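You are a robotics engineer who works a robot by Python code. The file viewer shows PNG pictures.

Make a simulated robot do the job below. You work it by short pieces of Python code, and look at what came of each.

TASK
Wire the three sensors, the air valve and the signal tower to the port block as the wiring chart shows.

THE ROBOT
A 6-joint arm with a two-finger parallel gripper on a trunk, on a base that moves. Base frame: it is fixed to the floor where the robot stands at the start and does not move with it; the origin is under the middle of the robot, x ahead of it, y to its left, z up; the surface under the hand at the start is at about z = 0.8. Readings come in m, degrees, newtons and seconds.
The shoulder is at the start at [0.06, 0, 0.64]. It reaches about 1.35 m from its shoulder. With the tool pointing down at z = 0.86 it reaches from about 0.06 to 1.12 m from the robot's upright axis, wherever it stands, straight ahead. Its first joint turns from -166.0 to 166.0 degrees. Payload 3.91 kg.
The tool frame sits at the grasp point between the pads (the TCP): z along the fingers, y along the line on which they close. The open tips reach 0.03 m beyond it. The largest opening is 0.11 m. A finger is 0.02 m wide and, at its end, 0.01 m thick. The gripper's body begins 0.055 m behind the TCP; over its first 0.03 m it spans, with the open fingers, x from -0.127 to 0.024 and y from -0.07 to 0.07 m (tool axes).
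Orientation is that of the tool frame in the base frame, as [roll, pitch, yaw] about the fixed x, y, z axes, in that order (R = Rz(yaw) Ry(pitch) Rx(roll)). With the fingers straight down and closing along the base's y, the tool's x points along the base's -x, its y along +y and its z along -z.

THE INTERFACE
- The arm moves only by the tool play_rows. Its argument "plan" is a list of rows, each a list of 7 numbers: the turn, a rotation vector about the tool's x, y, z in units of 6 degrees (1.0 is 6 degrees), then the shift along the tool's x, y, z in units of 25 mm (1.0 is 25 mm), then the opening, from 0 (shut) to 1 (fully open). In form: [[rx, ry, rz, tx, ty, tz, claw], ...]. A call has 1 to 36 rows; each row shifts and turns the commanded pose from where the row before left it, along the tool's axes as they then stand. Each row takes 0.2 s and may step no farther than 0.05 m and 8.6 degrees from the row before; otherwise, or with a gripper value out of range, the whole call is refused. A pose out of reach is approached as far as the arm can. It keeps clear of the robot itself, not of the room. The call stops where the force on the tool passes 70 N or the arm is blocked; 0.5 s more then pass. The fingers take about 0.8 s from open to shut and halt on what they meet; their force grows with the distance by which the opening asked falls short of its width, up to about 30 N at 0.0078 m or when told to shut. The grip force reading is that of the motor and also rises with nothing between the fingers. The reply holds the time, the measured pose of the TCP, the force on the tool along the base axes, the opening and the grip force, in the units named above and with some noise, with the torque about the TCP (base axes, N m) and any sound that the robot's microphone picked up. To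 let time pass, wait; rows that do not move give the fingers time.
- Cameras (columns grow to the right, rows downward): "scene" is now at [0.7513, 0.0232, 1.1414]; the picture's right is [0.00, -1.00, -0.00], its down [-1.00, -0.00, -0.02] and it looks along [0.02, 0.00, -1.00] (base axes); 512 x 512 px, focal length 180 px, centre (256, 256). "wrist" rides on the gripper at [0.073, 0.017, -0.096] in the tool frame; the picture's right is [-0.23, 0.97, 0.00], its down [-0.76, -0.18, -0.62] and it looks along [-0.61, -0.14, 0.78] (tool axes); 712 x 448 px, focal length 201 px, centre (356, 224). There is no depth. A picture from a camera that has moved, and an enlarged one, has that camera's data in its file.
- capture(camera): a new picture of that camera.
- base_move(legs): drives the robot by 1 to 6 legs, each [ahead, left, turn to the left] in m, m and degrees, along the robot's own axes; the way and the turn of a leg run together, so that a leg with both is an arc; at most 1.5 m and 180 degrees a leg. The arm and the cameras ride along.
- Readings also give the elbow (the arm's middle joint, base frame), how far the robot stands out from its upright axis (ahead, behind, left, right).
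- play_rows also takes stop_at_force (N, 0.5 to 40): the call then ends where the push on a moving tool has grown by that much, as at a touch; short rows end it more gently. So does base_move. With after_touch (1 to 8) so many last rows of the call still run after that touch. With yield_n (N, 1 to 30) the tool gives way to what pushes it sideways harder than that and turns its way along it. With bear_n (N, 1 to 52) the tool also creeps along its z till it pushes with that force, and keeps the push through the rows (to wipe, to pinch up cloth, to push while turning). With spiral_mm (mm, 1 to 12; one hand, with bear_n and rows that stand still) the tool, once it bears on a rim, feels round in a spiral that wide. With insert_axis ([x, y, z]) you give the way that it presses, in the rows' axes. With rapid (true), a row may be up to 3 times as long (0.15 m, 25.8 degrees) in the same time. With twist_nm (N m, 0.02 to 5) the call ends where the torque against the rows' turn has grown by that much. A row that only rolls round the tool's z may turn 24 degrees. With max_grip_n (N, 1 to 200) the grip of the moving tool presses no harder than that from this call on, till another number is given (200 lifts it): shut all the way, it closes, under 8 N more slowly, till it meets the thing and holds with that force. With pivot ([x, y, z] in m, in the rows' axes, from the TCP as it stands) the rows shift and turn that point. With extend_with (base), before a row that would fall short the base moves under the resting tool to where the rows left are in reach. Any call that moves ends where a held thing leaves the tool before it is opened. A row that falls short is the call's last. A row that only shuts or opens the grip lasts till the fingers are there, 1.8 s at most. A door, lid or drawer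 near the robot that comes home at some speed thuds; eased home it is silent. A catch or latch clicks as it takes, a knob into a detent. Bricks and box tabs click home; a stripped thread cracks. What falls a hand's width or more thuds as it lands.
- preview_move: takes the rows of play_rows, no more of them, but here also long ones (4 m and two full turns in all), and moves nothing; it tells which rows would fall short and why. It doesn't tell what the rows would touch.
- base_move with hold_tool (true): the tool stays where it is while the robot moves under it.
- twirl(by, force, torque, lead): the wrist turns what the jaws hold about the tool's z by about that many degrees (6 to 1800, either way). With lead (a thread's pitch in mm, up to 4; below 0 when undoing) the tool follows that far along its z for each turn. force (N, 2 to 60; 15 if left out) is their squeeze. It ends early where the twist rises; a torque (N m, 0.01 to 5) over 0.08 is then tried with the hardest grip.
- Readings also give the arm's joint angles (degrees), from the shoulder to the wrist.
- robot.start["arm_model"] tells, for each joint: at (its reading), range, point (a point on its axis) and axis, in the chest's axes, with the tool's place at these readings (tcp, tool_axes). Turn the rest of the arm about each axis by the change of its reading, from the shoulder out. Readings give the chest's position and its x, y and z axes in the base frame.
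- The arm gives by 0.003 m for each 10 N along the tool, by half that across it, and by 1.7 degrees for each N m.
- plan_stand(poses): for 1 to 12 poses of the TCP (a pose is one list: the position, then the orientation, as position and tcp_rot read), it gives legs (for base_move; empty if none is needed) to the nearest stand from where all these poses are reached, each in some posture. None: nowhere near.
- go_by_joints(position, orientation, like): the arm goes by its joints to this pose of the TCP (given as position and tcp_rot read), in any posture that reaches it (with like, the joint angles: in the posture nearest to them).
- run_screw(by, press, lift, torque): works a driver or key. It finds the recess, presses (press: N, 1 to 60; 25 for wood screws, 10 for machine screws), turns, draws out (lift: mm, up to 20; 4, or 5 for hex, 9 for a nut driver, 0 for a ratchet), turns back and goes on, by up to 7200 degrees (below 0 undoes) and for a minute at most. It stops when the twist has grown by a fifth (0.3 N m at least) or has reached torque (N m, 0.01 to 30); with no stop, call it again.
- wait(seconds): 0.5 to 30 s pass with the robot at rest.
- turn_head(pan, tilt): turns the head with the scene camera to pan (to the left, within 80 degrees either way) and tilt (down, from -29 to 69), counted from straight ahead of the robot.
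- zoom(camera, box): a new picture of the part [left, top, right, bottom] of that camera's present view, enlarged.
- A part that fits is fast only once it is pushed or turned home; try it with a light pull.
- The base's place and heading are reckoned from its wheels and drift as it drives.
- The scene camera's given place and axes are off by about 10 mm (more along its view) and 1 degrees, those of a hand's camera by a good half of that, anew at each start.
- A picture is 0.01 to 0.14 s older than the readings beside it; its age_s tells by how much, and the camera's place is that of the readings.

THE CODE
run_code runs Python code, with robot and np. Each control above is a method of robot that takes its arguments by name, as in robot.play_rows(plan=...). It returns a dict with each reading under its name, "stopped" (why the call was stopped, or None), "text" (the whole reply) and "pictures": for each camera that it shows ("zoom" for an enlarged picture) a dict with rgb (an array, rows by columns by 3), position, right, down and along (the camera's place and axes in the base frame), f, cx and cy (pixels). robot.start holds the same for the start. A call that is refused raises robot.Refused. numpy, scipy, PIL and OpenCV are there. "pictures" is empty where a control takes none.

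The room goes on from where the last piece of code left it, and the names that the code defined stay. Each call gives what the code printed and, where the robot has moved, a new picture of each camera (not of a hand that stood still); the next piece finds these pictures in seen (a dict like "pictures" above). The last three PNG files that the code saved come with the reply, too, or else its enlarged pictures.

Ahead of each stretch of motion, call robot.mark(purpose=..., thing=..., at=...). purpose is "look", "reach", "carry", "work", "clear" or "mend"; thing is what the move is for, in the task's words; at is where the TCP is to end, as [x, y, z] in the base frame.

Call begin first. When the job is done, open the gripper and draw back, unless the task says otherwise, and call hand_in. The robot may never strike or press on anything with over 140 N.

Request:
begin()

```text
The code runs in /workdir/runs/start0.
clock: 0.0
position: [0.6394, 0.0229, 1.1167]
tcp_rot: [180.0, 0.0, -179.9]
ft_force: [0.2, 0.1, -0.4]
ft_torque: [-0.01, 0.02, -0.03]
gripper_width: 0.1101
gripper_force: 0.1
joint angles: [-2.3, -1.2, 0.0, 86.6, 0.0, 94.4, 2.2]
elbow: [0.0919, 0.0008, 1.2346]
robot x, y, heading: [0.0, 0.0029, 0.2]
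stands out: [0.768, 0.305, 0.305, 0.305]
chest position: [0.0626, -0.0004, 0.64]
chest axes: [[1.0, 0.0, -0.0029], [0.0, 1.0, -0.0001], [0.0029, 0.0001, 1.0]]
head pan, tilt: [0.2, -1.2]
at 0 s; pictures: scene, wrist
```

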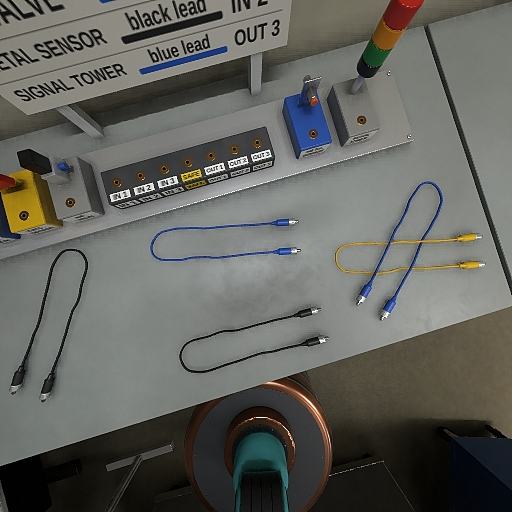

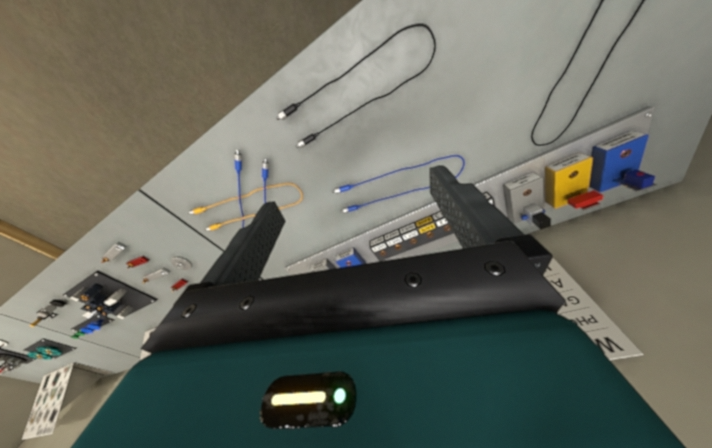

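```python
from PIL import Image
print(robot.start.keys())
for k,v in robot.start.items():
    if k not in('pictures',): print(k, v)
for c,p in robot.start['pictures'].items():
    print(c,{k:v for k,v in p.items() if k!='rgb'})
r=robot.zoom(camera='scene',box=[0,0,300,130]); Image.fromarray(r['pictures']['zoom']['rgb']).save('z1.png')
r=robot.zoom(camera='scene',box=[90,110,290,230]); Image.fromarray(r['pictures']['zoom']['rgb']).save('z2.png')
r=robot.zoom(camera='scene',box=[0,130,120,250]); Image.fromarray(r['pictures']['zoom']['rgb']).save('z3.png')
print({k:v for k,v in r['pictures']['zoom'].items() if k!='rgb'}, r['pictures']['zoom']['rgb'].shape)
```

```text
dict_keys(['stopped', 'text', 'clock', 'position', 'tcp_rot', 'ft_force', 'ft_torque', 'gripper_width', 'gripper_force', 'joint angles', 'elbow', 'robot x, y, heading', 'stands out', 'chest position', 'chest axes', 'head pan, tilt', 'pictures', 'arm_model'])
stopped None
text clock: 0.0
position: [0.6394, 0.0229, 1.1167]
tcp_rot: [180.0, 0.0, -179.9]
ft_force: [0.2, 0.1, -0.4]
ft_torque: [-0.01, 0.02, -0.03]
gripper_width: 0.1101
gripper_force: 0.1
joint angles: [-2.3, -1.2, 0.0, 86.6, 0.0, 94.4, 2.2]
elbow: [0.0919, 0.0008, 1.2346]
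robot x, y, heading: [0.0, 0.0029, 0.2]
stands out: [0.768, 0.305, 0.305, 0.305]
chest position: [0.0626, -0.0004, 0.64]
chest axes: [[1.0, 0.0, -0.0029], [0.0, 1.0, -0.0001], [0.0029, 0.0001, 1.0]]
head pan, tilt: [0.2, -1.2]
clock 0.0
position [0.6394, 0.0229, 1.1167]
tcp_rot [180.0, 0.0, -179.9]
ft_force [0.2, 0.1, -0.4]
ft_torque [-0.01, 0.02, -0.03]
gripper_width 0.1101
gripper_force 0.1
joint angles [-2.3, -1.2, 0.0, 86.6, 0.0, 94.4, 2.2]
elbow [0.0919, 0.0008, 1.2346]
robot x, y, heading [0.0, 0.0029, 0.2]
stands out [0.768, 0.305, 0.305, 0.305]
chest position [0.0626, -0.0004, 0.64]
chest axes [[1.0, 0.0, -0.0029], [0.0, 1.0, -0.0001], [0.0029, 0.0001, 1.0]]
head pan, tilt [0.2, -1.2]
arm_model {'at': [-2.27, -1.19, 0.0, 86.61, -0.03, 94.43, 2.25], 'range': [[-164.0, 164.0], [-84.0, 118.0], [0.0, 0.0], [2.0, 147.0], [-164.0, 164.0], [-115.0, 115.0], [-172.0, 172.0]], 'point': [[-0.0014, 0.0, -0.1493], [-0.0019, -0.0001, 0.0007], [-0.0061, -0.0002, 0.1785], [0.0303, 0.0012, 0.5944], [0.2008, 0.008, 0.655], [0.5714, 0.0227, 0.6858], [0.5718, 0.0227, 0.6158]], 'axis': [[0.0029, 0.0001, -1.0], [-0.0396, 0.9992, 0.0], [0.0, 0.0, 0.0], [-0.0396, 0.9992, 0.0], [0.9958, 0.0395, 0.0827], [-0.0395, 0.9992, -0.0006], [0.0056, -0.0004, -1.0]], 'slides': [False, False, False, False, False, False, False], 'tcp': [0.5725, 0.0226, 0.4808], 'tool_axes': [[-1.0, -0.0003, -0.0056], [-0.0003, 1.0, -0.0004], [0.0056, -0.0004, -1.0]]}
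scene {'position': array([0.7513, 0.0232, 1.1414]), 'right': array([ 3.0e-04, -1.0e+00, -3.4e-03]), 'down': array([-9.998e-01, -2.000e-04, -2.120e-02]), 'along': array([ 0.0212,  0.0034, -0.9998]), 'f': 180.4, 'cx': 256.0, 'cy': 256.0, 'age_s': 0.013}
wrist {'position': array([0.5673, 0.04  , 1.2114]), 'right': array([ 2.278e-01,  9.737e-01, -5.000e-04]), 'down': array([ 0.7617, -0.1779,  0.6229]), 'along': array([ 0.6064, -0.1422, -0.7822]), 'f': 200.8, 'cx': 356.0, 'cy': 224.0, 'age_s': 0.048}
{'position': array([0.7513, 0.0232, 1.1414]), 'right': array([ 3.0e-04, -1.0e+00, -3.4e-03]), 'down': array([-9.998e-01, -2.000e-04, -2.120e-02]), 'along': array([ 0.0212,  0.0034, -0.9998]), 'f': 769.7, 'cx': 1092.3, 'cy': 537.6, 'age_s': 0.013} (512, 512, 3)
at 0 s; pictures: z1.png, z2.png, z3.png
```

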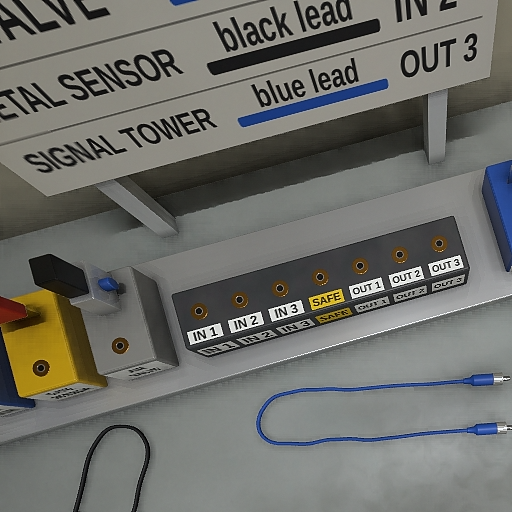

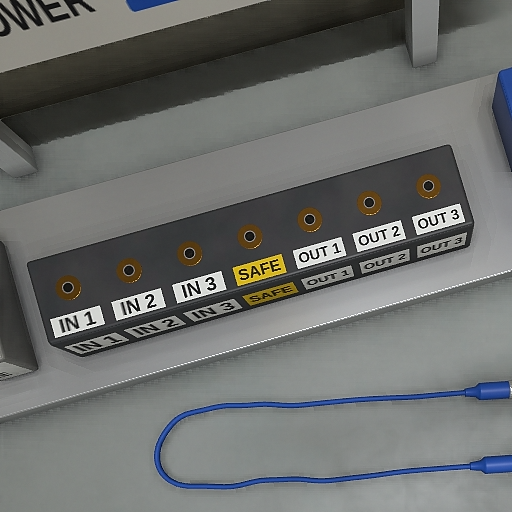

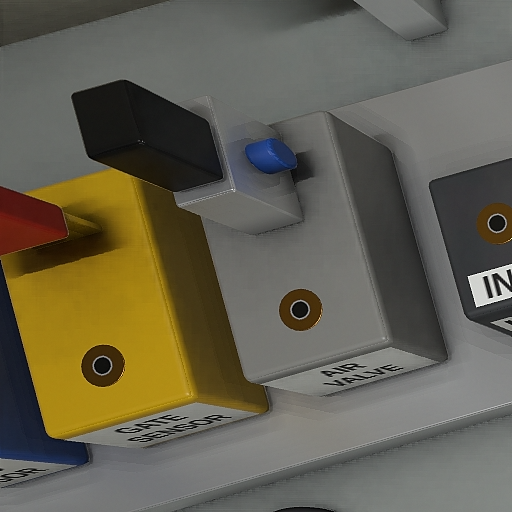

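```python
r=robot.zoom(camera='scene',box=[270,55,400,185]); Image.fromarray(r['pictures']['zoom']['rgb']).save('z1.png')
r=robot.zoom(camera='wrist',box=[480,100,712,380]); Image.fromarray(r['pictures']['zoom']['rgb']).save('z2.png')
r=robot.zoom(camera='scene',box=[255,200,340,285]); Image.fromarray(r['pictures']['zoom']['rgb']).save('z3.png')
```

```text
at 0 s; pictures: z1.png, z2.png, z3.png
```

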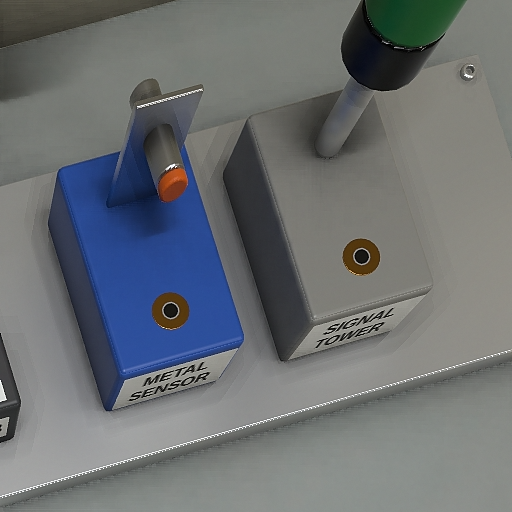

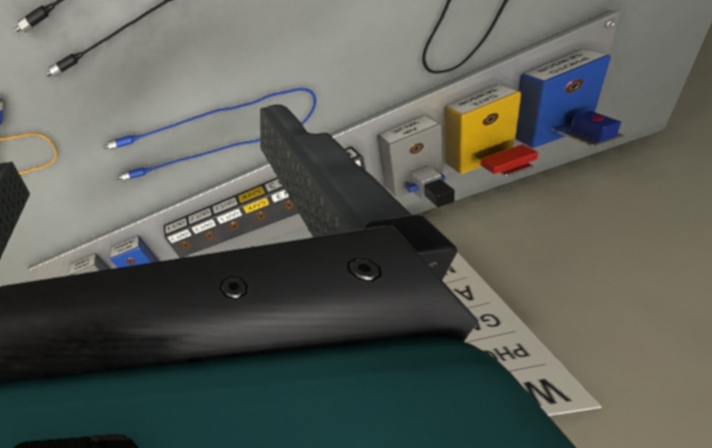

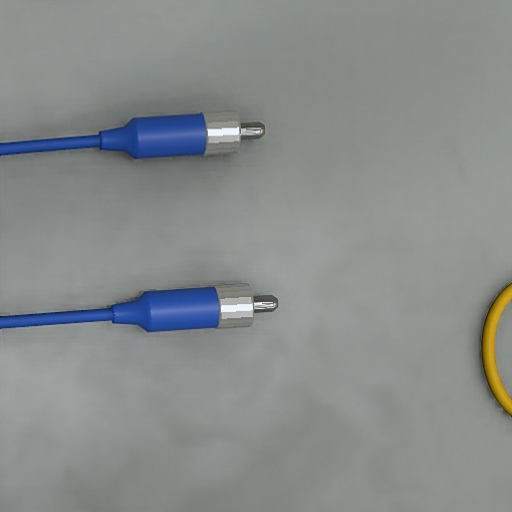

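```python
S0=robot.start['pictures']['scene']; W0=robot.start['pictures']['wrist']
robot.mark(purpose='look',thing='wiring chart',at=[0.6394,0.0229,1.1167])
r=robot.turn_head(pan=0,tilt=-29)
print(r['text'])
for c,p in r['pictures'].items():
    print(c,{k:v for k,v in p.items() if k!='rgb'})
```

```text
clock: 1.3
position: [0.6395, 0.023, 1.1166]
tcp_rot: [180.0, -0.1, -179.9]
ft_force: [-0.7, -1.2, 0.2]
ft_torque: [0.02, 0.0, 0.02]
gripper_width: 0.1101
gripper_force: 0.0
joint angles: [-2.3, -1.2, 0.0, 86.6, 0.0, 94.5, 2.3]
elbow: [0.0919, 0.0008, 1.2346]
robot x, y, heading: [0.0, 0.0029, 0.2]
stands out: [0.802, 0.305, 0.305, 0.305]
chest position: [0.0626, -0.0004, 0.64]
chest axes: [[1.0, 0.0, -0.0029], [0.0, 1.0, -0.0001], [0.0029, 0.0001, 1.0]]
head pan, tilt: [0.1, -28.5]
at 1 s; pictures: scene, wrist
```

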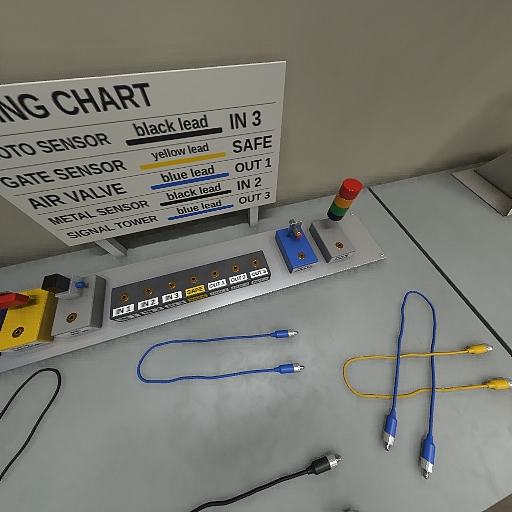

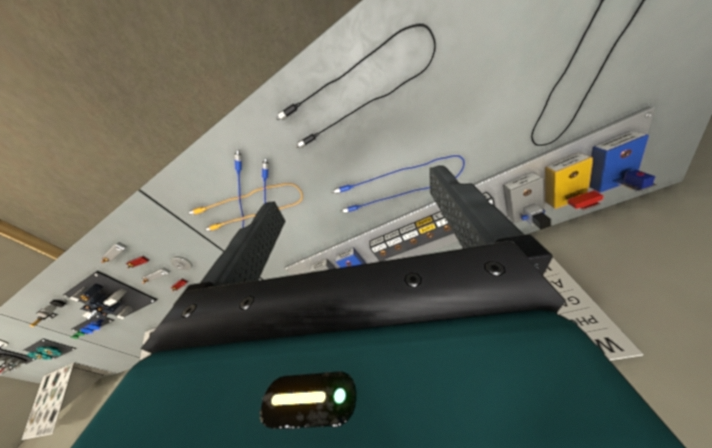

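```python
S1=seen['scene']
print({k:v for k,v in S1.items() if k!='rgb'})
print({k:v for k,v in seen['wrist'].items() if k!='rgb'})
r=robot.zoom(camera='scene',box=[0,50,300,260]); Image.fromarray(r['pictures']['zoom']['rgb']).save('z1.png')
r=robot.zoom(camera='scene',box=[100,200,280,380]); Image.fromarray(r['pictures']['zoom']['rgb']).save('z2.png')
```

```text
{'position': array([0.7964, 0.0231, 1.1653]), 'right': array([ 3.e-04, -1.e+00, -9.e-04]), 'down': array([-8.791e-01,  2.000e-04, -4.767e-01]), 'along': array([ 0.4767,  0.001 , -0.8791]), 'f': 180.4, 'cx': 256.0, 'cy': 256.0, 'age_s': 0.028}
{'position': array([0.5675, 0.0401, 1.2114]), 'right': array([ 2.278e-01,  9.737e-01, -8.000e-04]), 'down': array([ 0.7623, -0.1779,  0.6222]), 'along': array([ 0.6057, -0.1423, -0.7828]), 'f': 200.8, 'cx': 356.0, 'cy': 224.0, 'age_s': 0.029}
at 1 s; pictures: z1.png, z2.png
```

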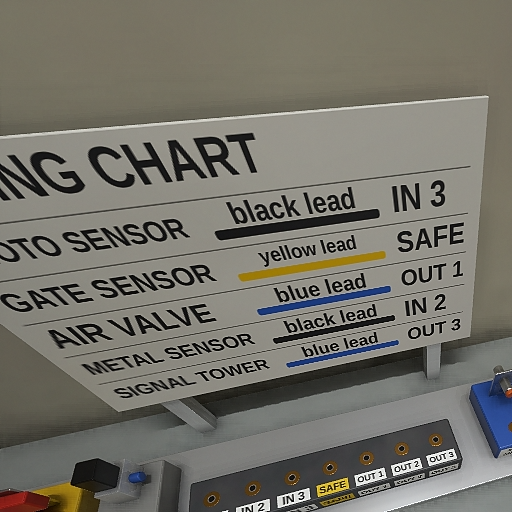

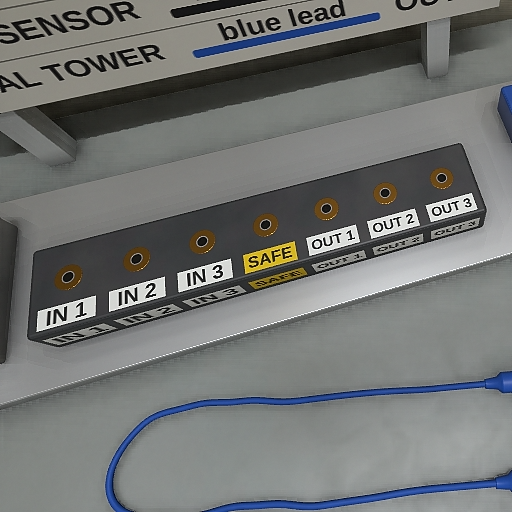

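```python
import time, cv2, pickle
from scipy.spatial.transform import Rotation as Rot
def mosaic(cam,k=4):
    base=robot.capture(camera=cam); p=base['pictures'][cam]
    H,W=p['rgb'].shape[:2]
    out=np.zeros((H*k,W*k,3),np.uint8)
    for i in range(k):
        for j in range(k):
            z=robot.zoom(camera=cam,box=[j*W/k,i*H/k,(j+1)*W/k,(i+1)*H/k])['pictures']['zoom']
            out[i*H:(i+1)*H,j*W:(j+1)*W]=z['rgb']
            if i==0 and j==0: z0=z
    q=dict(z0); q['rgb']=out; q['cam']=cam
    q['tcp']=np.array(base.get('position',[np.nan]*3)) ; q['keys']=list(base.keys())
    return q
t=time.time()
M1=mosaic('scene'); print(time.time()-t,{k:v for k,v in M1.items() if k!='rgb'})
t=time.time()
MW1=mosaic('wrist'); print(time.time()-t,{k:v for k,v in MW1.items() if k!='rgb'})
Image.fromarray(M1['rgb'][700:2048,0:2048]).save('m1.png')
Image.fromarray(MW1['rgb'][0:1200,600:2848]).save('m2.png')
```

```text
8.713253736495972 {'position': array([0.7964, 0.0231, 1.1653]), 'right': array([ 3.e-04, -1.e+00, -9.e-04]), 'down': array([-8.791e-01,  2.000e-04, -4.767e-01]), 'along': array([ 0.4767,  0.001 , -0.8791]), 'f': 721.6, 'cx': 1024.0, 'cy': 1024.0, 'age_s': 0.028, 'cam': 'scene', 'tcp': array([nan, nan, nan]), 'keys': ['stopped', 'text', 'taken', 'pictures']}
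10.868061065673828 {'position': array([0.5675, 0.0401, 1.2114]), 'right': array([ 2.278e-01,  9.737e-01, -8.000e-04]), 'down': array([ 0.7623, -0.1779,  0.6222]), 'along': array([ 0.6057, -0.1423, -0.7828]), 'f': 803.4, 'cx': 1424.0, 'cy': 896.0, 'age_s': 0.029, 'cam': 'wrist', 'tcp': array([nan, nan, nan]), 'keys': ['stopped', 'text', 'taken', 'pictures']}
at 1 s; pictures: none, as the robot has not moved
```

View /workdir/runs/start0/m1.png

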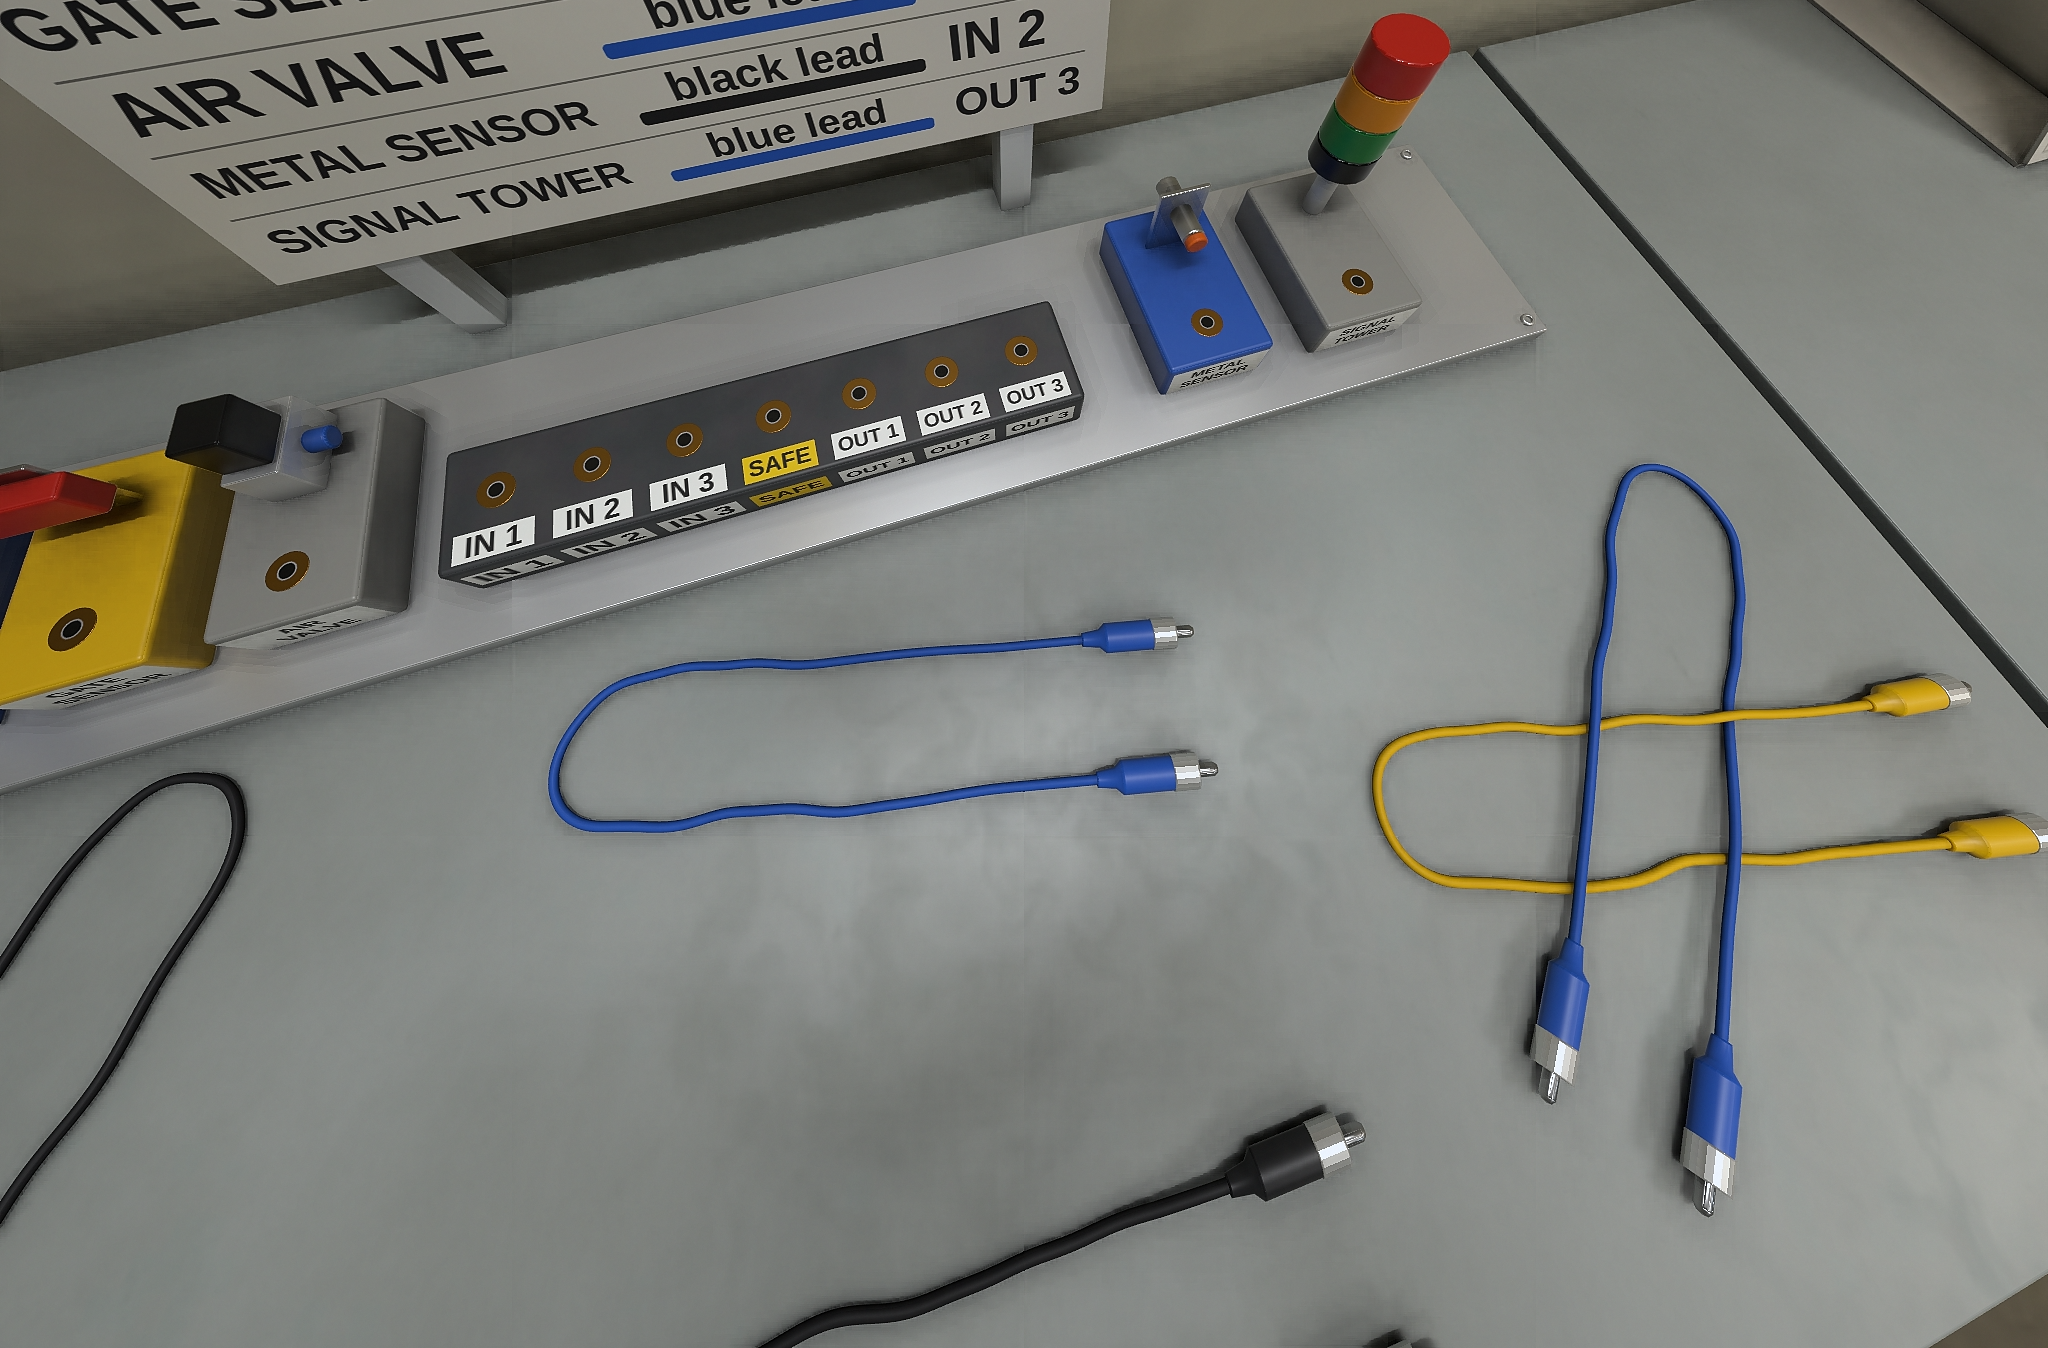

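View /workdir/runs/start0/m2.png

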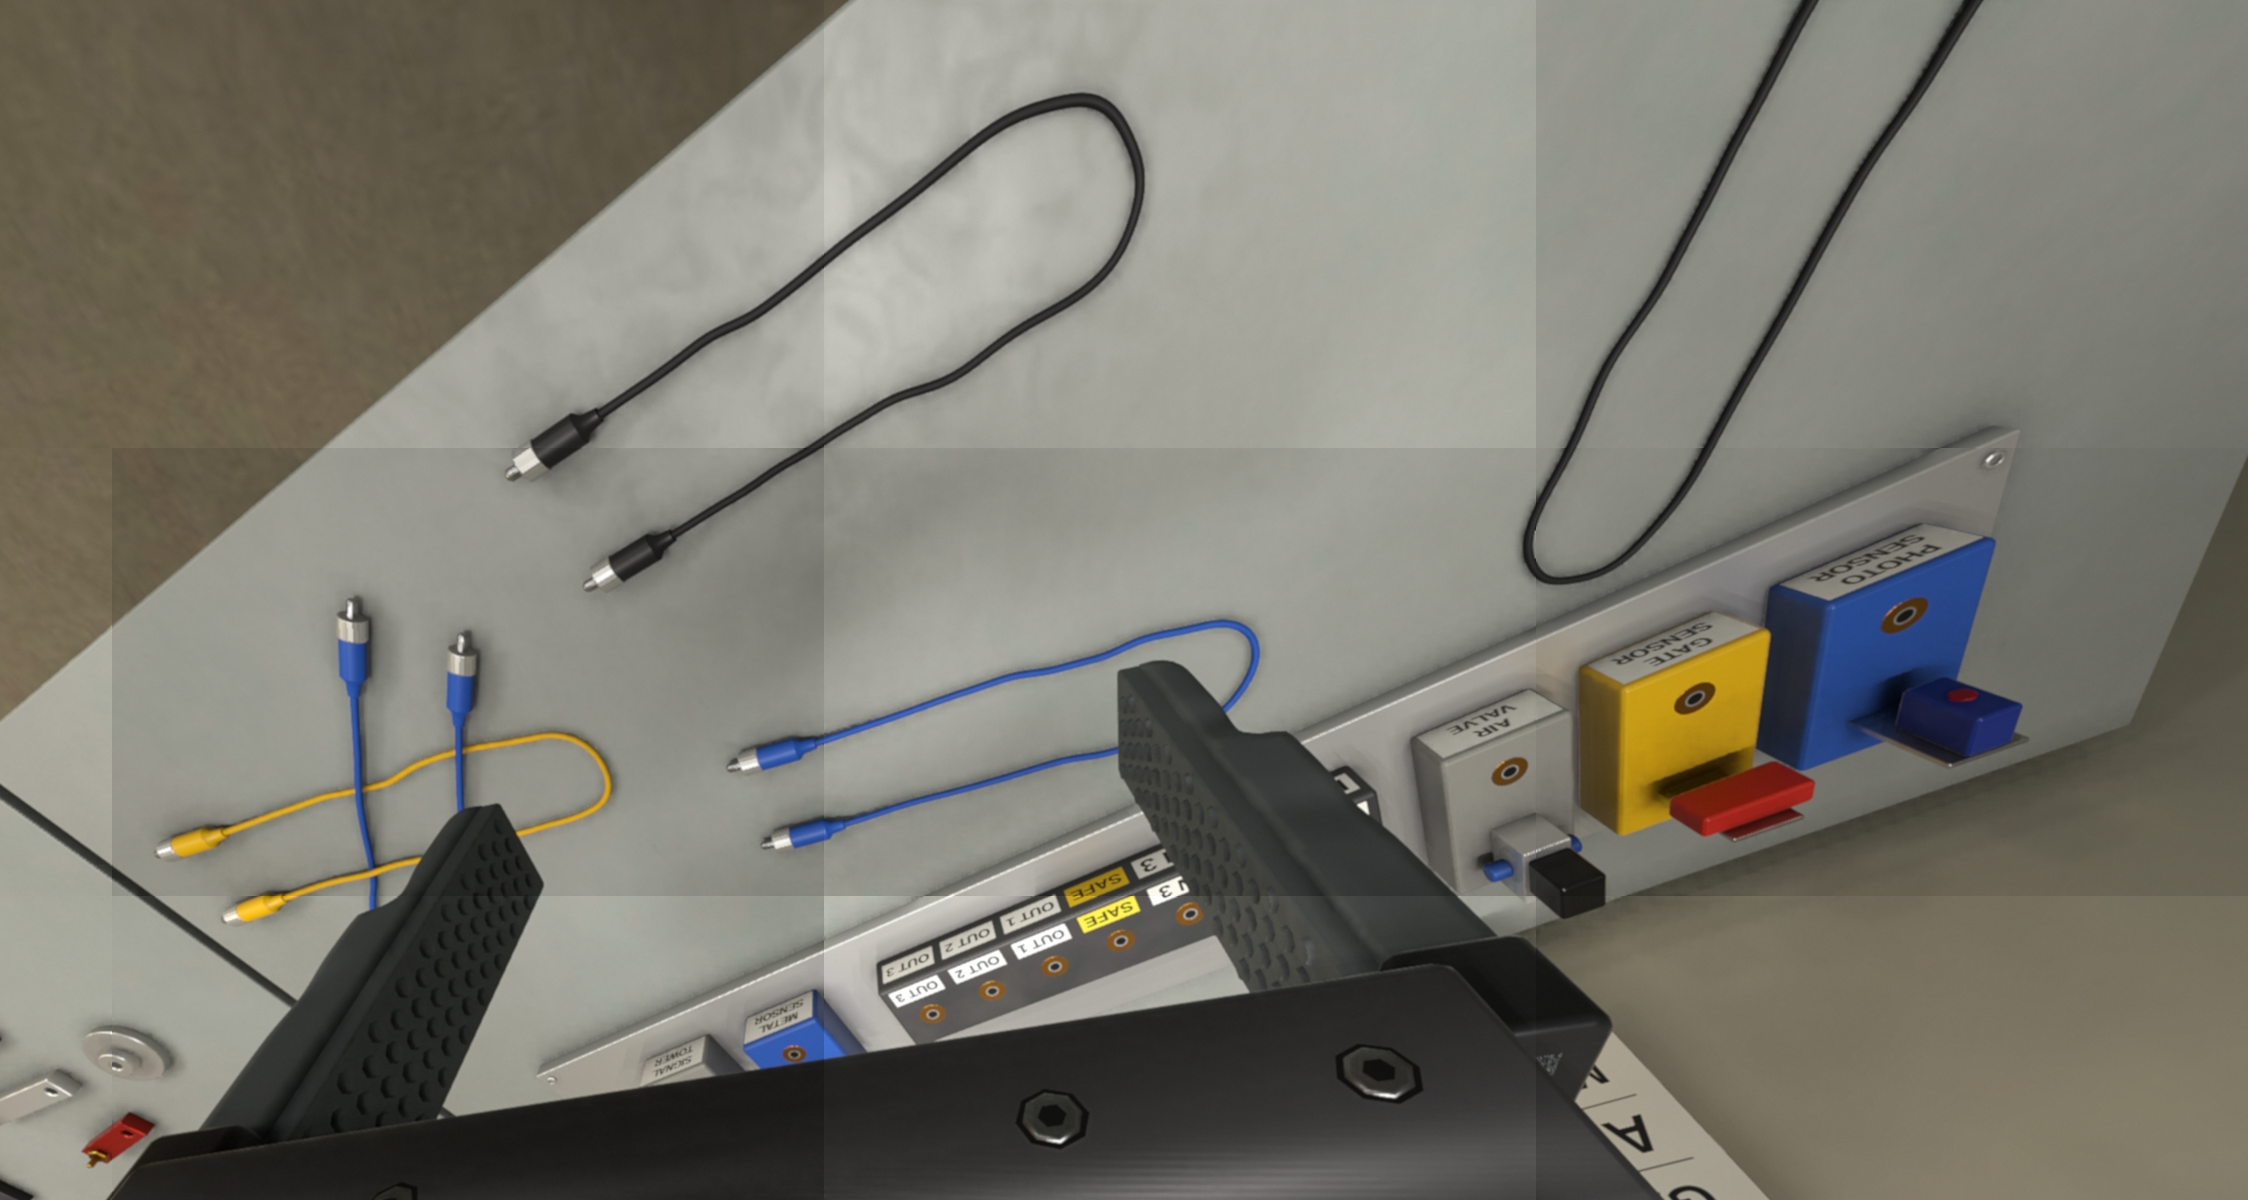

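```python
np.set_printoptions(precision=4,suppress=True,linewidth=150)
def camR(p): return np.array([p['right'],p['down'],p['along']]).T
def ray(p,u,v):
    d=camR(p)@np.array([(u-p['cx'])/p['f'],(v-p['cy'])/p['f'],1.]); return np.array(p['position']),d/np.linalg.norm(d)
def tri(rays):
    A=np.zeros((3,3));b=np.zeros(3)
    for o,d in rays:
        P=np.eye(3)-np.outer(d,d);A+=P;b+=P@o
    x=np.linalg.solve(A,b)
    return x,[np.linalg.norm(np.cross(x-o,d)) for o,d in rays]
def proj(p,X):
    q=camR(p).T@(np.array(X)-p['position']); return np.array([p['cx']+p['f']*q[0]/q[2],p['cy']+p['f']*q[1]/q[2]])
def onz(p,u,v,z):
    o,d=ray(p,u,v); return o+d*(z-o[2])/d[2]
m1=dict(IN1=(496,490),IN2=(592,464),IN3=(684,440),SAFE=(773,416),OUT1=(859,393),OUT2=(941,371),OUT3=(1020,350),METAL=(1207,322),TOWER=(1357,281),AIR=(287,571),GATE=(73,628),sBR=(1407,154),sFR=(1527,319),A1=(1193,631),A2=(1217,769),B1=(1365,1131),D1=(1550,1103),D2=(1707,1216))
m1={k:(u,v+700) for k,(u,v) in m1.items()}
mw=dict(OUT3=(933,1014),OUT2=(992,991),OUT1=(1055,966),SAFE=(1121,941),IN3=(1190,914),METAL=(794,1054),AIR=(1510,771),GATE=(1694,698),PHOTO=(1904,615),sFR=(551,1080),sFL=(1994,459),A1=(762,845),A2=(727,768),B1=(584,588),B2=(506,477),D1=(465,630),D2=(353,596))
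mw={k:(u+600,v) for k,(u,v) in mw.items()}
for k in m1:
    if k in mw:
        x,e=tri([ray(M1,*m1[k]),ray(MW1,*mw[k])]); print(k,x,np.round(e,4), proj(S0,x))
```

```text
IN3 [0.9064 0.1784 0.8523] [0.0005 0.0005] [161.0552 164.2379]
SAFE [0.9173 0.139  0.854 ] [0.0003 0.0003] [184.9091 156.9829]
OUT1 [0.928  0.1    0.8553] [0.0002 0.0002] [208.9032 149.8914]
OUT2 [0.9375 0.0612 0.8587] [0.001 0.001] [232.7623 142.6461]
OUT3 [0.9474 0.0235 0.8607] [0.0018 0.0018] [256.4515 135.5718]
METAL [ 0.9626 -0.0687  0.8613] [0.0042 0.0042] [315.0038 125.6626]
AIR [0.8504 0.3374 0.8457] [0.0004 0.0004] [ 66.9289 199.9437]
GATE [0.8278 0.4147 0.8447] [0.0003 0.0003] [ 20.9224 213.6856]
sFR [ 0.9879 -0.2601  0.8231] [0.009 0.009] [415.2549 127.378 ]
A1 [ 0.8299 -0.0567  0.8113] [0.0034 0.0034] [300.1002 217.0571]
A2 [ 0.7762 -0.0619  0.808 ] [0.0038 0.0038] [302.6361 246.3547]
B1 [ 0.6657 -0.1021  0.8022] [0.0038 0.0038] [323.6957 305.7078]
D1 [ 0.6719 -0.1719  0.7994] [0.0036 0.0036] [360.2687 302.0282]
D2 [ 0.6433 -0.2179  0.7986] [0.0043 0.0043] [384.681 317.239]
at 1 s; pictures: none, as the robot has not moved
```

```python
robot.mark(purpose='look',thing='leads and fingers',at=[0.6394,0.0229,1.1167])
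r=robot.turn_head(pan=0,tilt=30)
print(r['text'])
M2=mosaic('scene'); print({k:v for k,v in M2.items() if k!='rgb'})
Image.fromarray(M2['rgb']).save('m1.png')
```

```text
clock: 3.0
position: [0.6395, 0.023, 1.1166]
tcp_rot: [180.0, -0.1, -179.9]
ft_force: [0.0, 1.2, 0.2]
ft_torque: [-0.01, -0.01, -0.02]
gripper_width: 0.1101
gripper_force: 0.1
joint angles: [-2.3, -1.2, 0.0, 86.6, 0.0, 94.5, 2.3]
elbow: [0.0919, 0.0008, 1.2346]
robot x, y, heading: [0.0, 0.0029, 0.2]
stands out: [0.75, 0.305, 0.305, 0.305]
chest position: [0.0626, -0.0004, 0.64]
chest axes: [[1.0, 0.0, -0.0029], [0.0, 1.0, -0.0001], [0.0029, 0.0001, 1.0]]
head pan, tilt: [0.1, 29.9]
{'position': array([0.6934, 0.0231, 1.1422]), 'right': array([ 0.0003, -1.    , -0.0009]), 'down': array([-0.8659, -0.0007,  0.5002]), 'along': array([-0.5002,  0.0007, -0.8659]), 'f': 721.6, 'cx': 1024.0, 'cy': 1024.0, 'age_s': 0.034, 'cam': 'scene', 'tcp': array([nan, nan, nan]), 'keys': ['stopped', 'text', 'taken', 'pictures']}
at 3 s; pictures: scene, wrist
```

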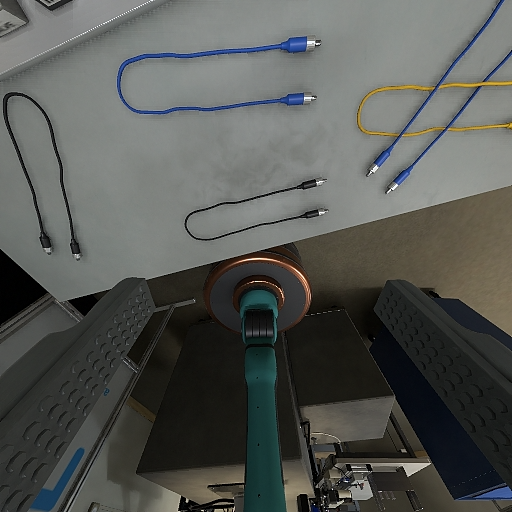

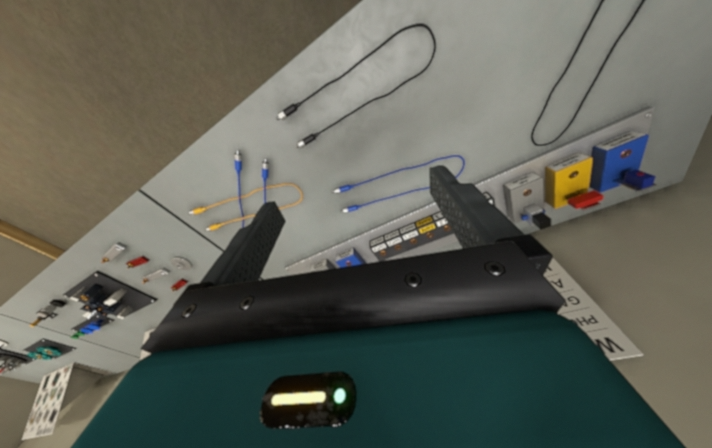

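View /workdir/runs/start0/m1.png

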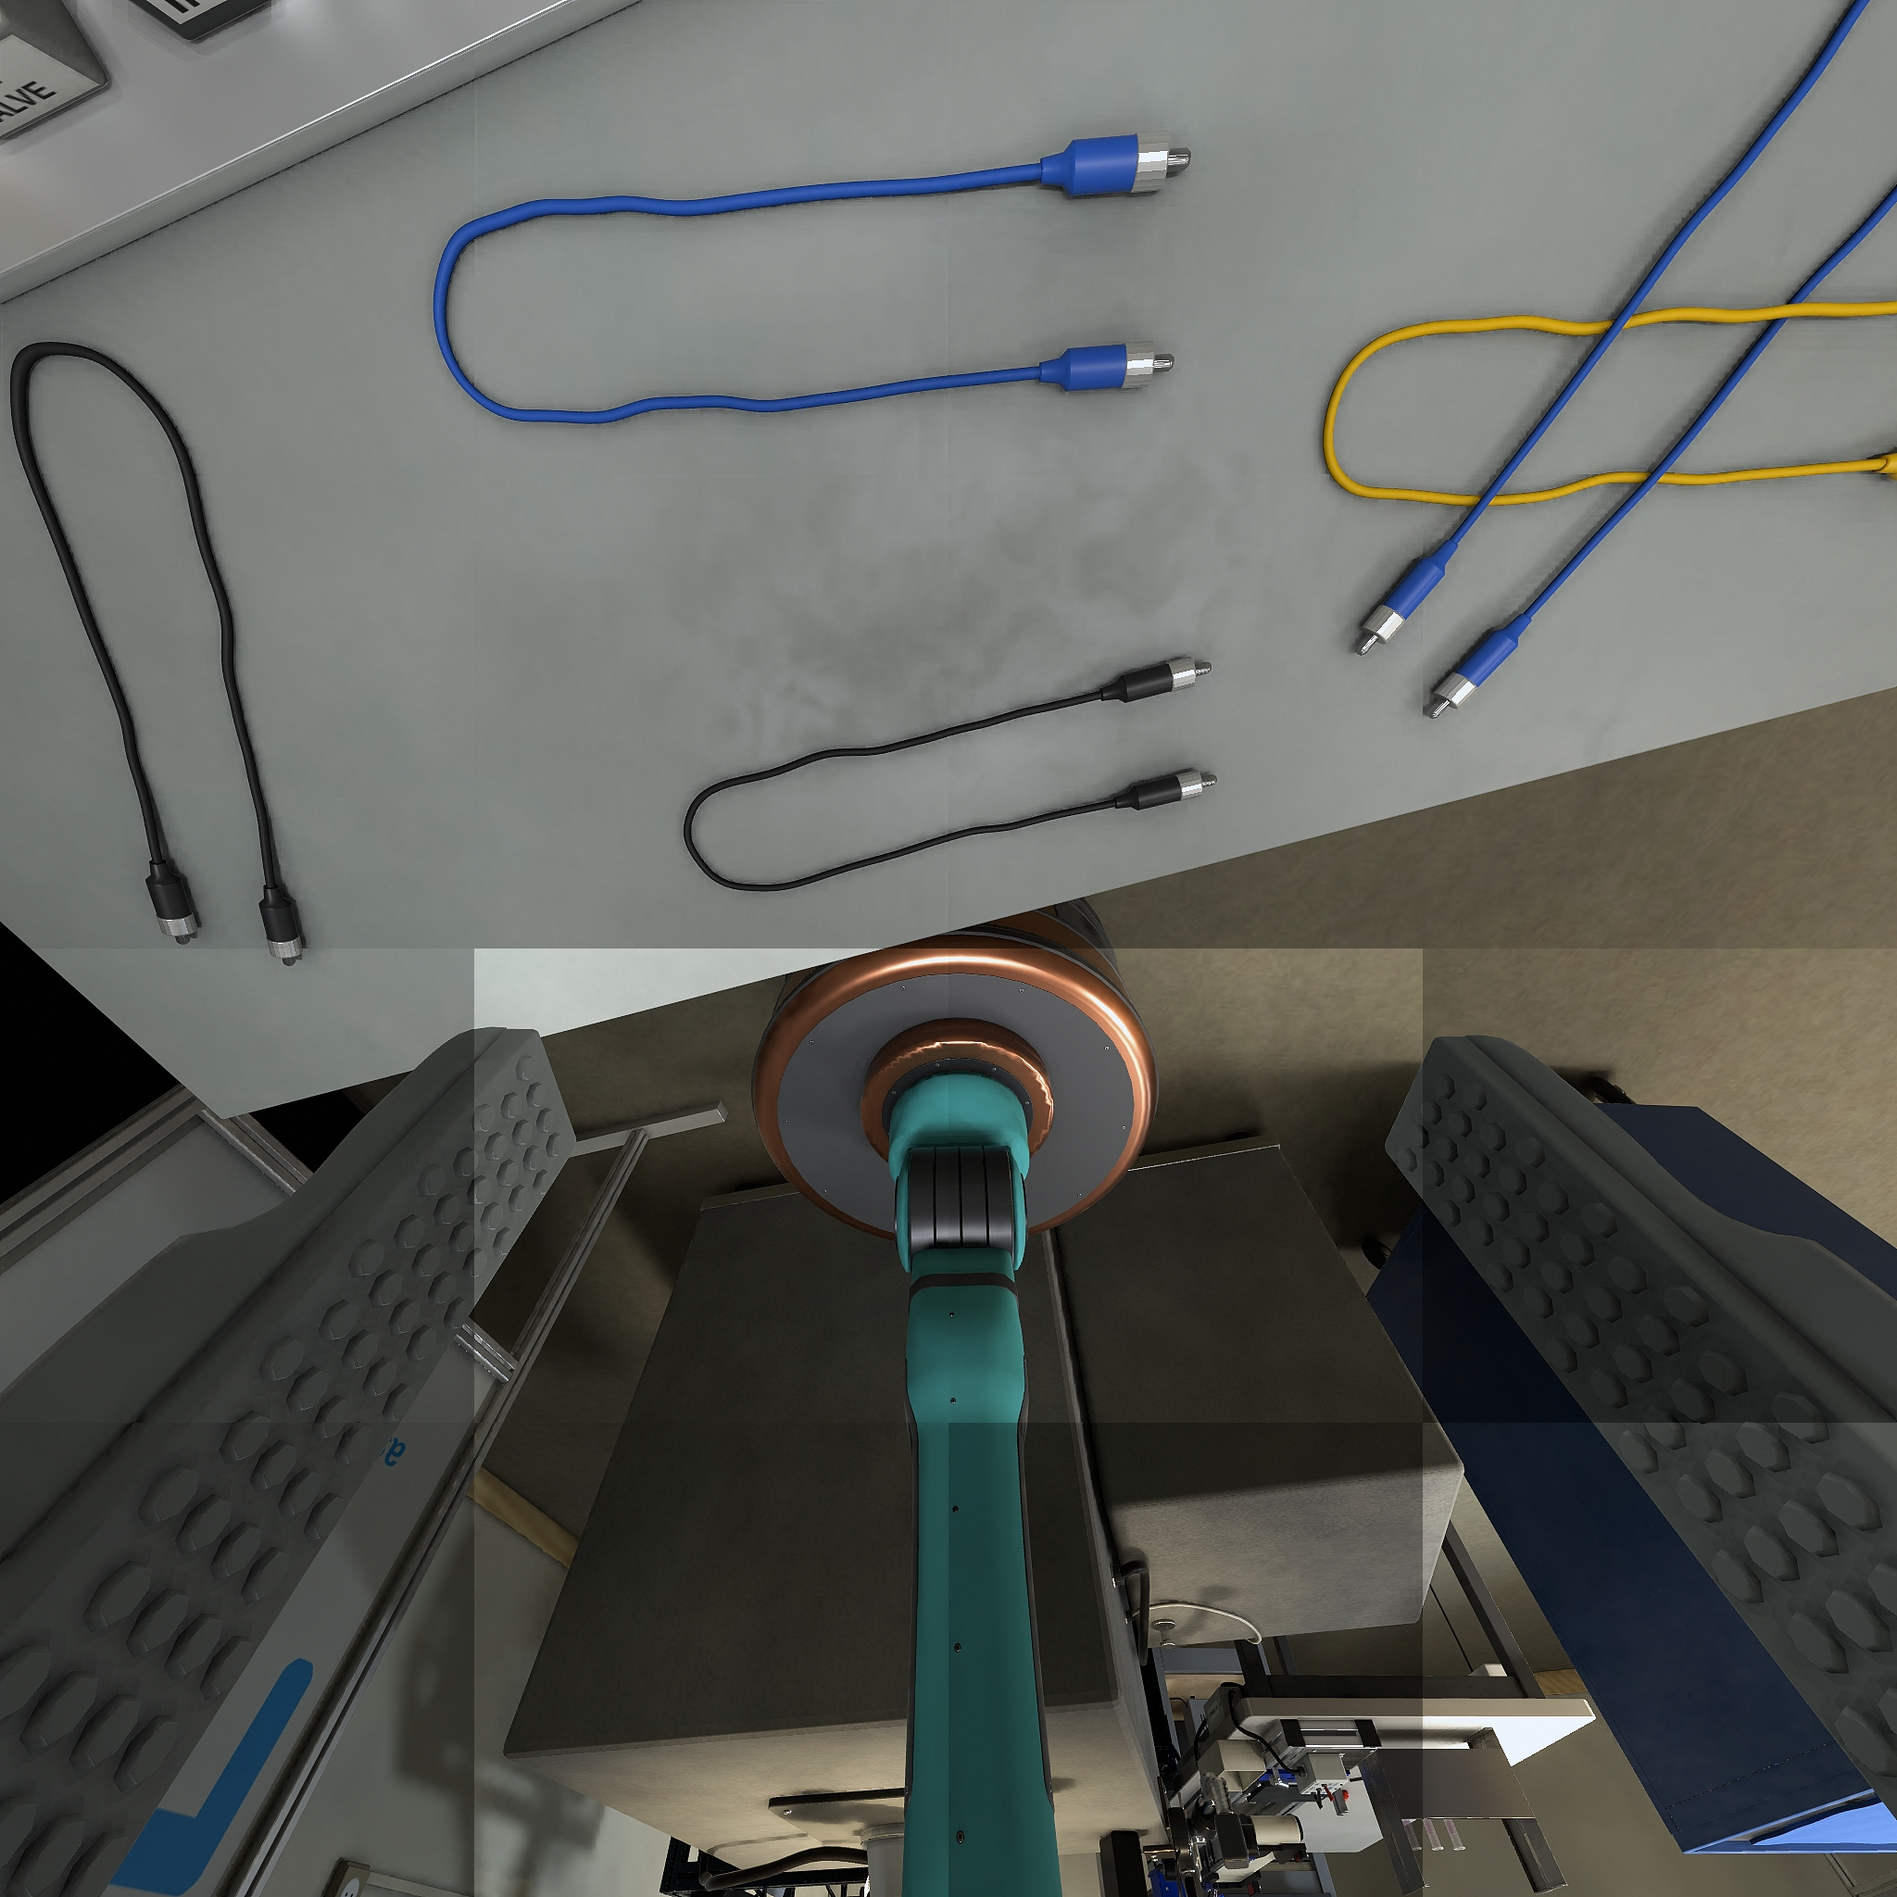

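```python
from scipy.optimize import least_squares
from scipy.spatial.transform import Slerp
AM=robot.start['arm_model']; CH=np.array(robot.start['chest position']); CR=np.array(robot.start['chest axes']).T
IDX=[0,1,3,4,5,6]
def fk(q):
    R=np.eye(3);t=np.zeros(3)
    for i,qi in zip(IDX,q):
        a=np.array(AM['axis'][i]);a/=np.linalg.norm(a);p=np.array(AM['point'][i])
        Ri=Rot.from_rotvec(a*np.radians(qi-AM['at'][i])).as_matrix()
        t=t+R@(p-Ri@p);R=R@Ri
    return CH+CR@(R@np.array(AM['tcp'])+t), CR@R@np.array(AM['tool_axes']).T
def ik(p,R,q0):
    def f(q):
        a,b=fk(q);return np.r_[(a-p)*5,Rot.from_matrix(b.T@R).as_rotvec()]
    s=least_squares(f,q0,x_scale=50);return s.x
ST={}
def upd(r):
    ST['p']=np.array(r['position']);ST['R']=Rot.from_euler('xyz',r['tcp_rot'],degrees=True).as_matrix()
    ST['q']=np.array(r['joint angles'])[IDX];ST['w']=r['gripper_width'];ST['r']=r
upd(r); ST['g']=1.0
print(fk(ST['q']))
K=np.array([0,0,1.])
def hv(a): return np.array([np.cos(np.radians(a)),np.sin(np.radians(a)),0.])
def Rpick(a,th=25):
    u=hv(a);s,c=np.sin(np.radians(th)),np.cos(np.radians(th))
    z=s*u-c*K;x=c*u+s*K;return np.array([x,np.cross(z,x),z]).T
def Rins(a,th=25):
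    h=hv(a);s,c=np.sin(np.radians(th)),np.cos(np.radians(th))
    z=c*h-s*K;x=-c*K-s*h;return np.array([x,np.cross(z,x),z]).T
def path(wps,vmax=0.04,wmax=7.5,start=None,smooth=0.03,ease=True):
    """wps: list of (p,R,g); returns poses along a corner-rounded path with eased ends"""
    p0,R0,g0=start if start is not None else (ST['p'],ST['R'],ST['g'])
    P=[np.array(p0)];Rs=[R0];G=[g0]
    for p,R,g in wps: P.append(np.array(p,float));Rs.append(R);G.append(g)
    s=[0]
    for i in range(1,len(P)):
        s.append(s[-1]+max(np.linalg.norm(P[i]-P[i-1])/vmax,np.degrees(Rot.from_matrix(Rs[i-1].T@Rs[i]).magnitude())/wmax,1e-3))
    s=np.array(s);L=s[-1]
    n=max(1,int(np.ceil(L+(2 if ease else 0)-1e-6)))
    w=np.ones(n)
    if ease and n>=4: w[0]=w[-1]=0.33;w[1]=w[-2]=0.7
    ss=np.clip(np.cumsum(w)/w.sum()*L,0,L)
    sl=Slerp(s,Rot.from_matrix(Rs));P=np.array(P)
    out=[]
    for x in ss:
        h=min(smooth/vmax,x,L-x)
        xs=np.clip(x+np.linspace(-h,h,7),0,L)
        out.append((np.array([np.interp(xs,s,P[:,k]).mean() for k in range(3)]),sl(xs).mean().as_matrix(),float(np.interp(x,s,G))))
    return out
def rows(poses,start=None):
    p,R=(ST['p'],ST['R']) if start is None else start[:2]
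    out=[]
    for p1,R1,g in poses:
        out.append([float(v) for v in np.r_[np.degrees(Rot.from_matrix(R.T@R1).as_rotvec())/6,R.T@(p1-p)/0.025,np.clip(g,0,1)]]);p,R=p1,R1
    return out
def joints(poses,q=None,pr=True):
    q=ST['q'] if q is None else q;Q=[]
    for p,R,g in poses: q=ik(p,R,q);Q.append(q)
    Q=np.array(Q)
    if pr: print('n',len(Q),'end',np.round(Q[-1]),'min',np.round(Q.min(0)),'max',np.round(Q.max(0)),'maxstep',np.round(np.abs(np.diff(Q,axis=0)).max(0)) if len(Q)>1 else '')
    return Q
ps=path([([0.82,-0.03,0.93],Rpick(-86),0.35)])
joints(ps)
pv=robot.preview_move(plan=rows(ps)); print(pv)
```

```text
(array([0.6362, 0.0226, 1.1193]), array([[-1.    ,  0.    ,  0.0018],
       [ 0.    ,  1.    , -0.    ],
       [-0.0018, -0.    , -1.    ]]))
n 15 end [ -4.  16.  87. -26.  78. -84.] min [ -4.  -0.  86. -26.  78. -84.] max [-2. 16. 87. -1. 94. -0.] maxstep [0. 2. 0. 2. 2. 7.]
{'stopped': None, 'text': 'every row is in reach', 'every row is in reach': '', 'pictures': {}}
at 3 s; pictures: scene, wrist
```

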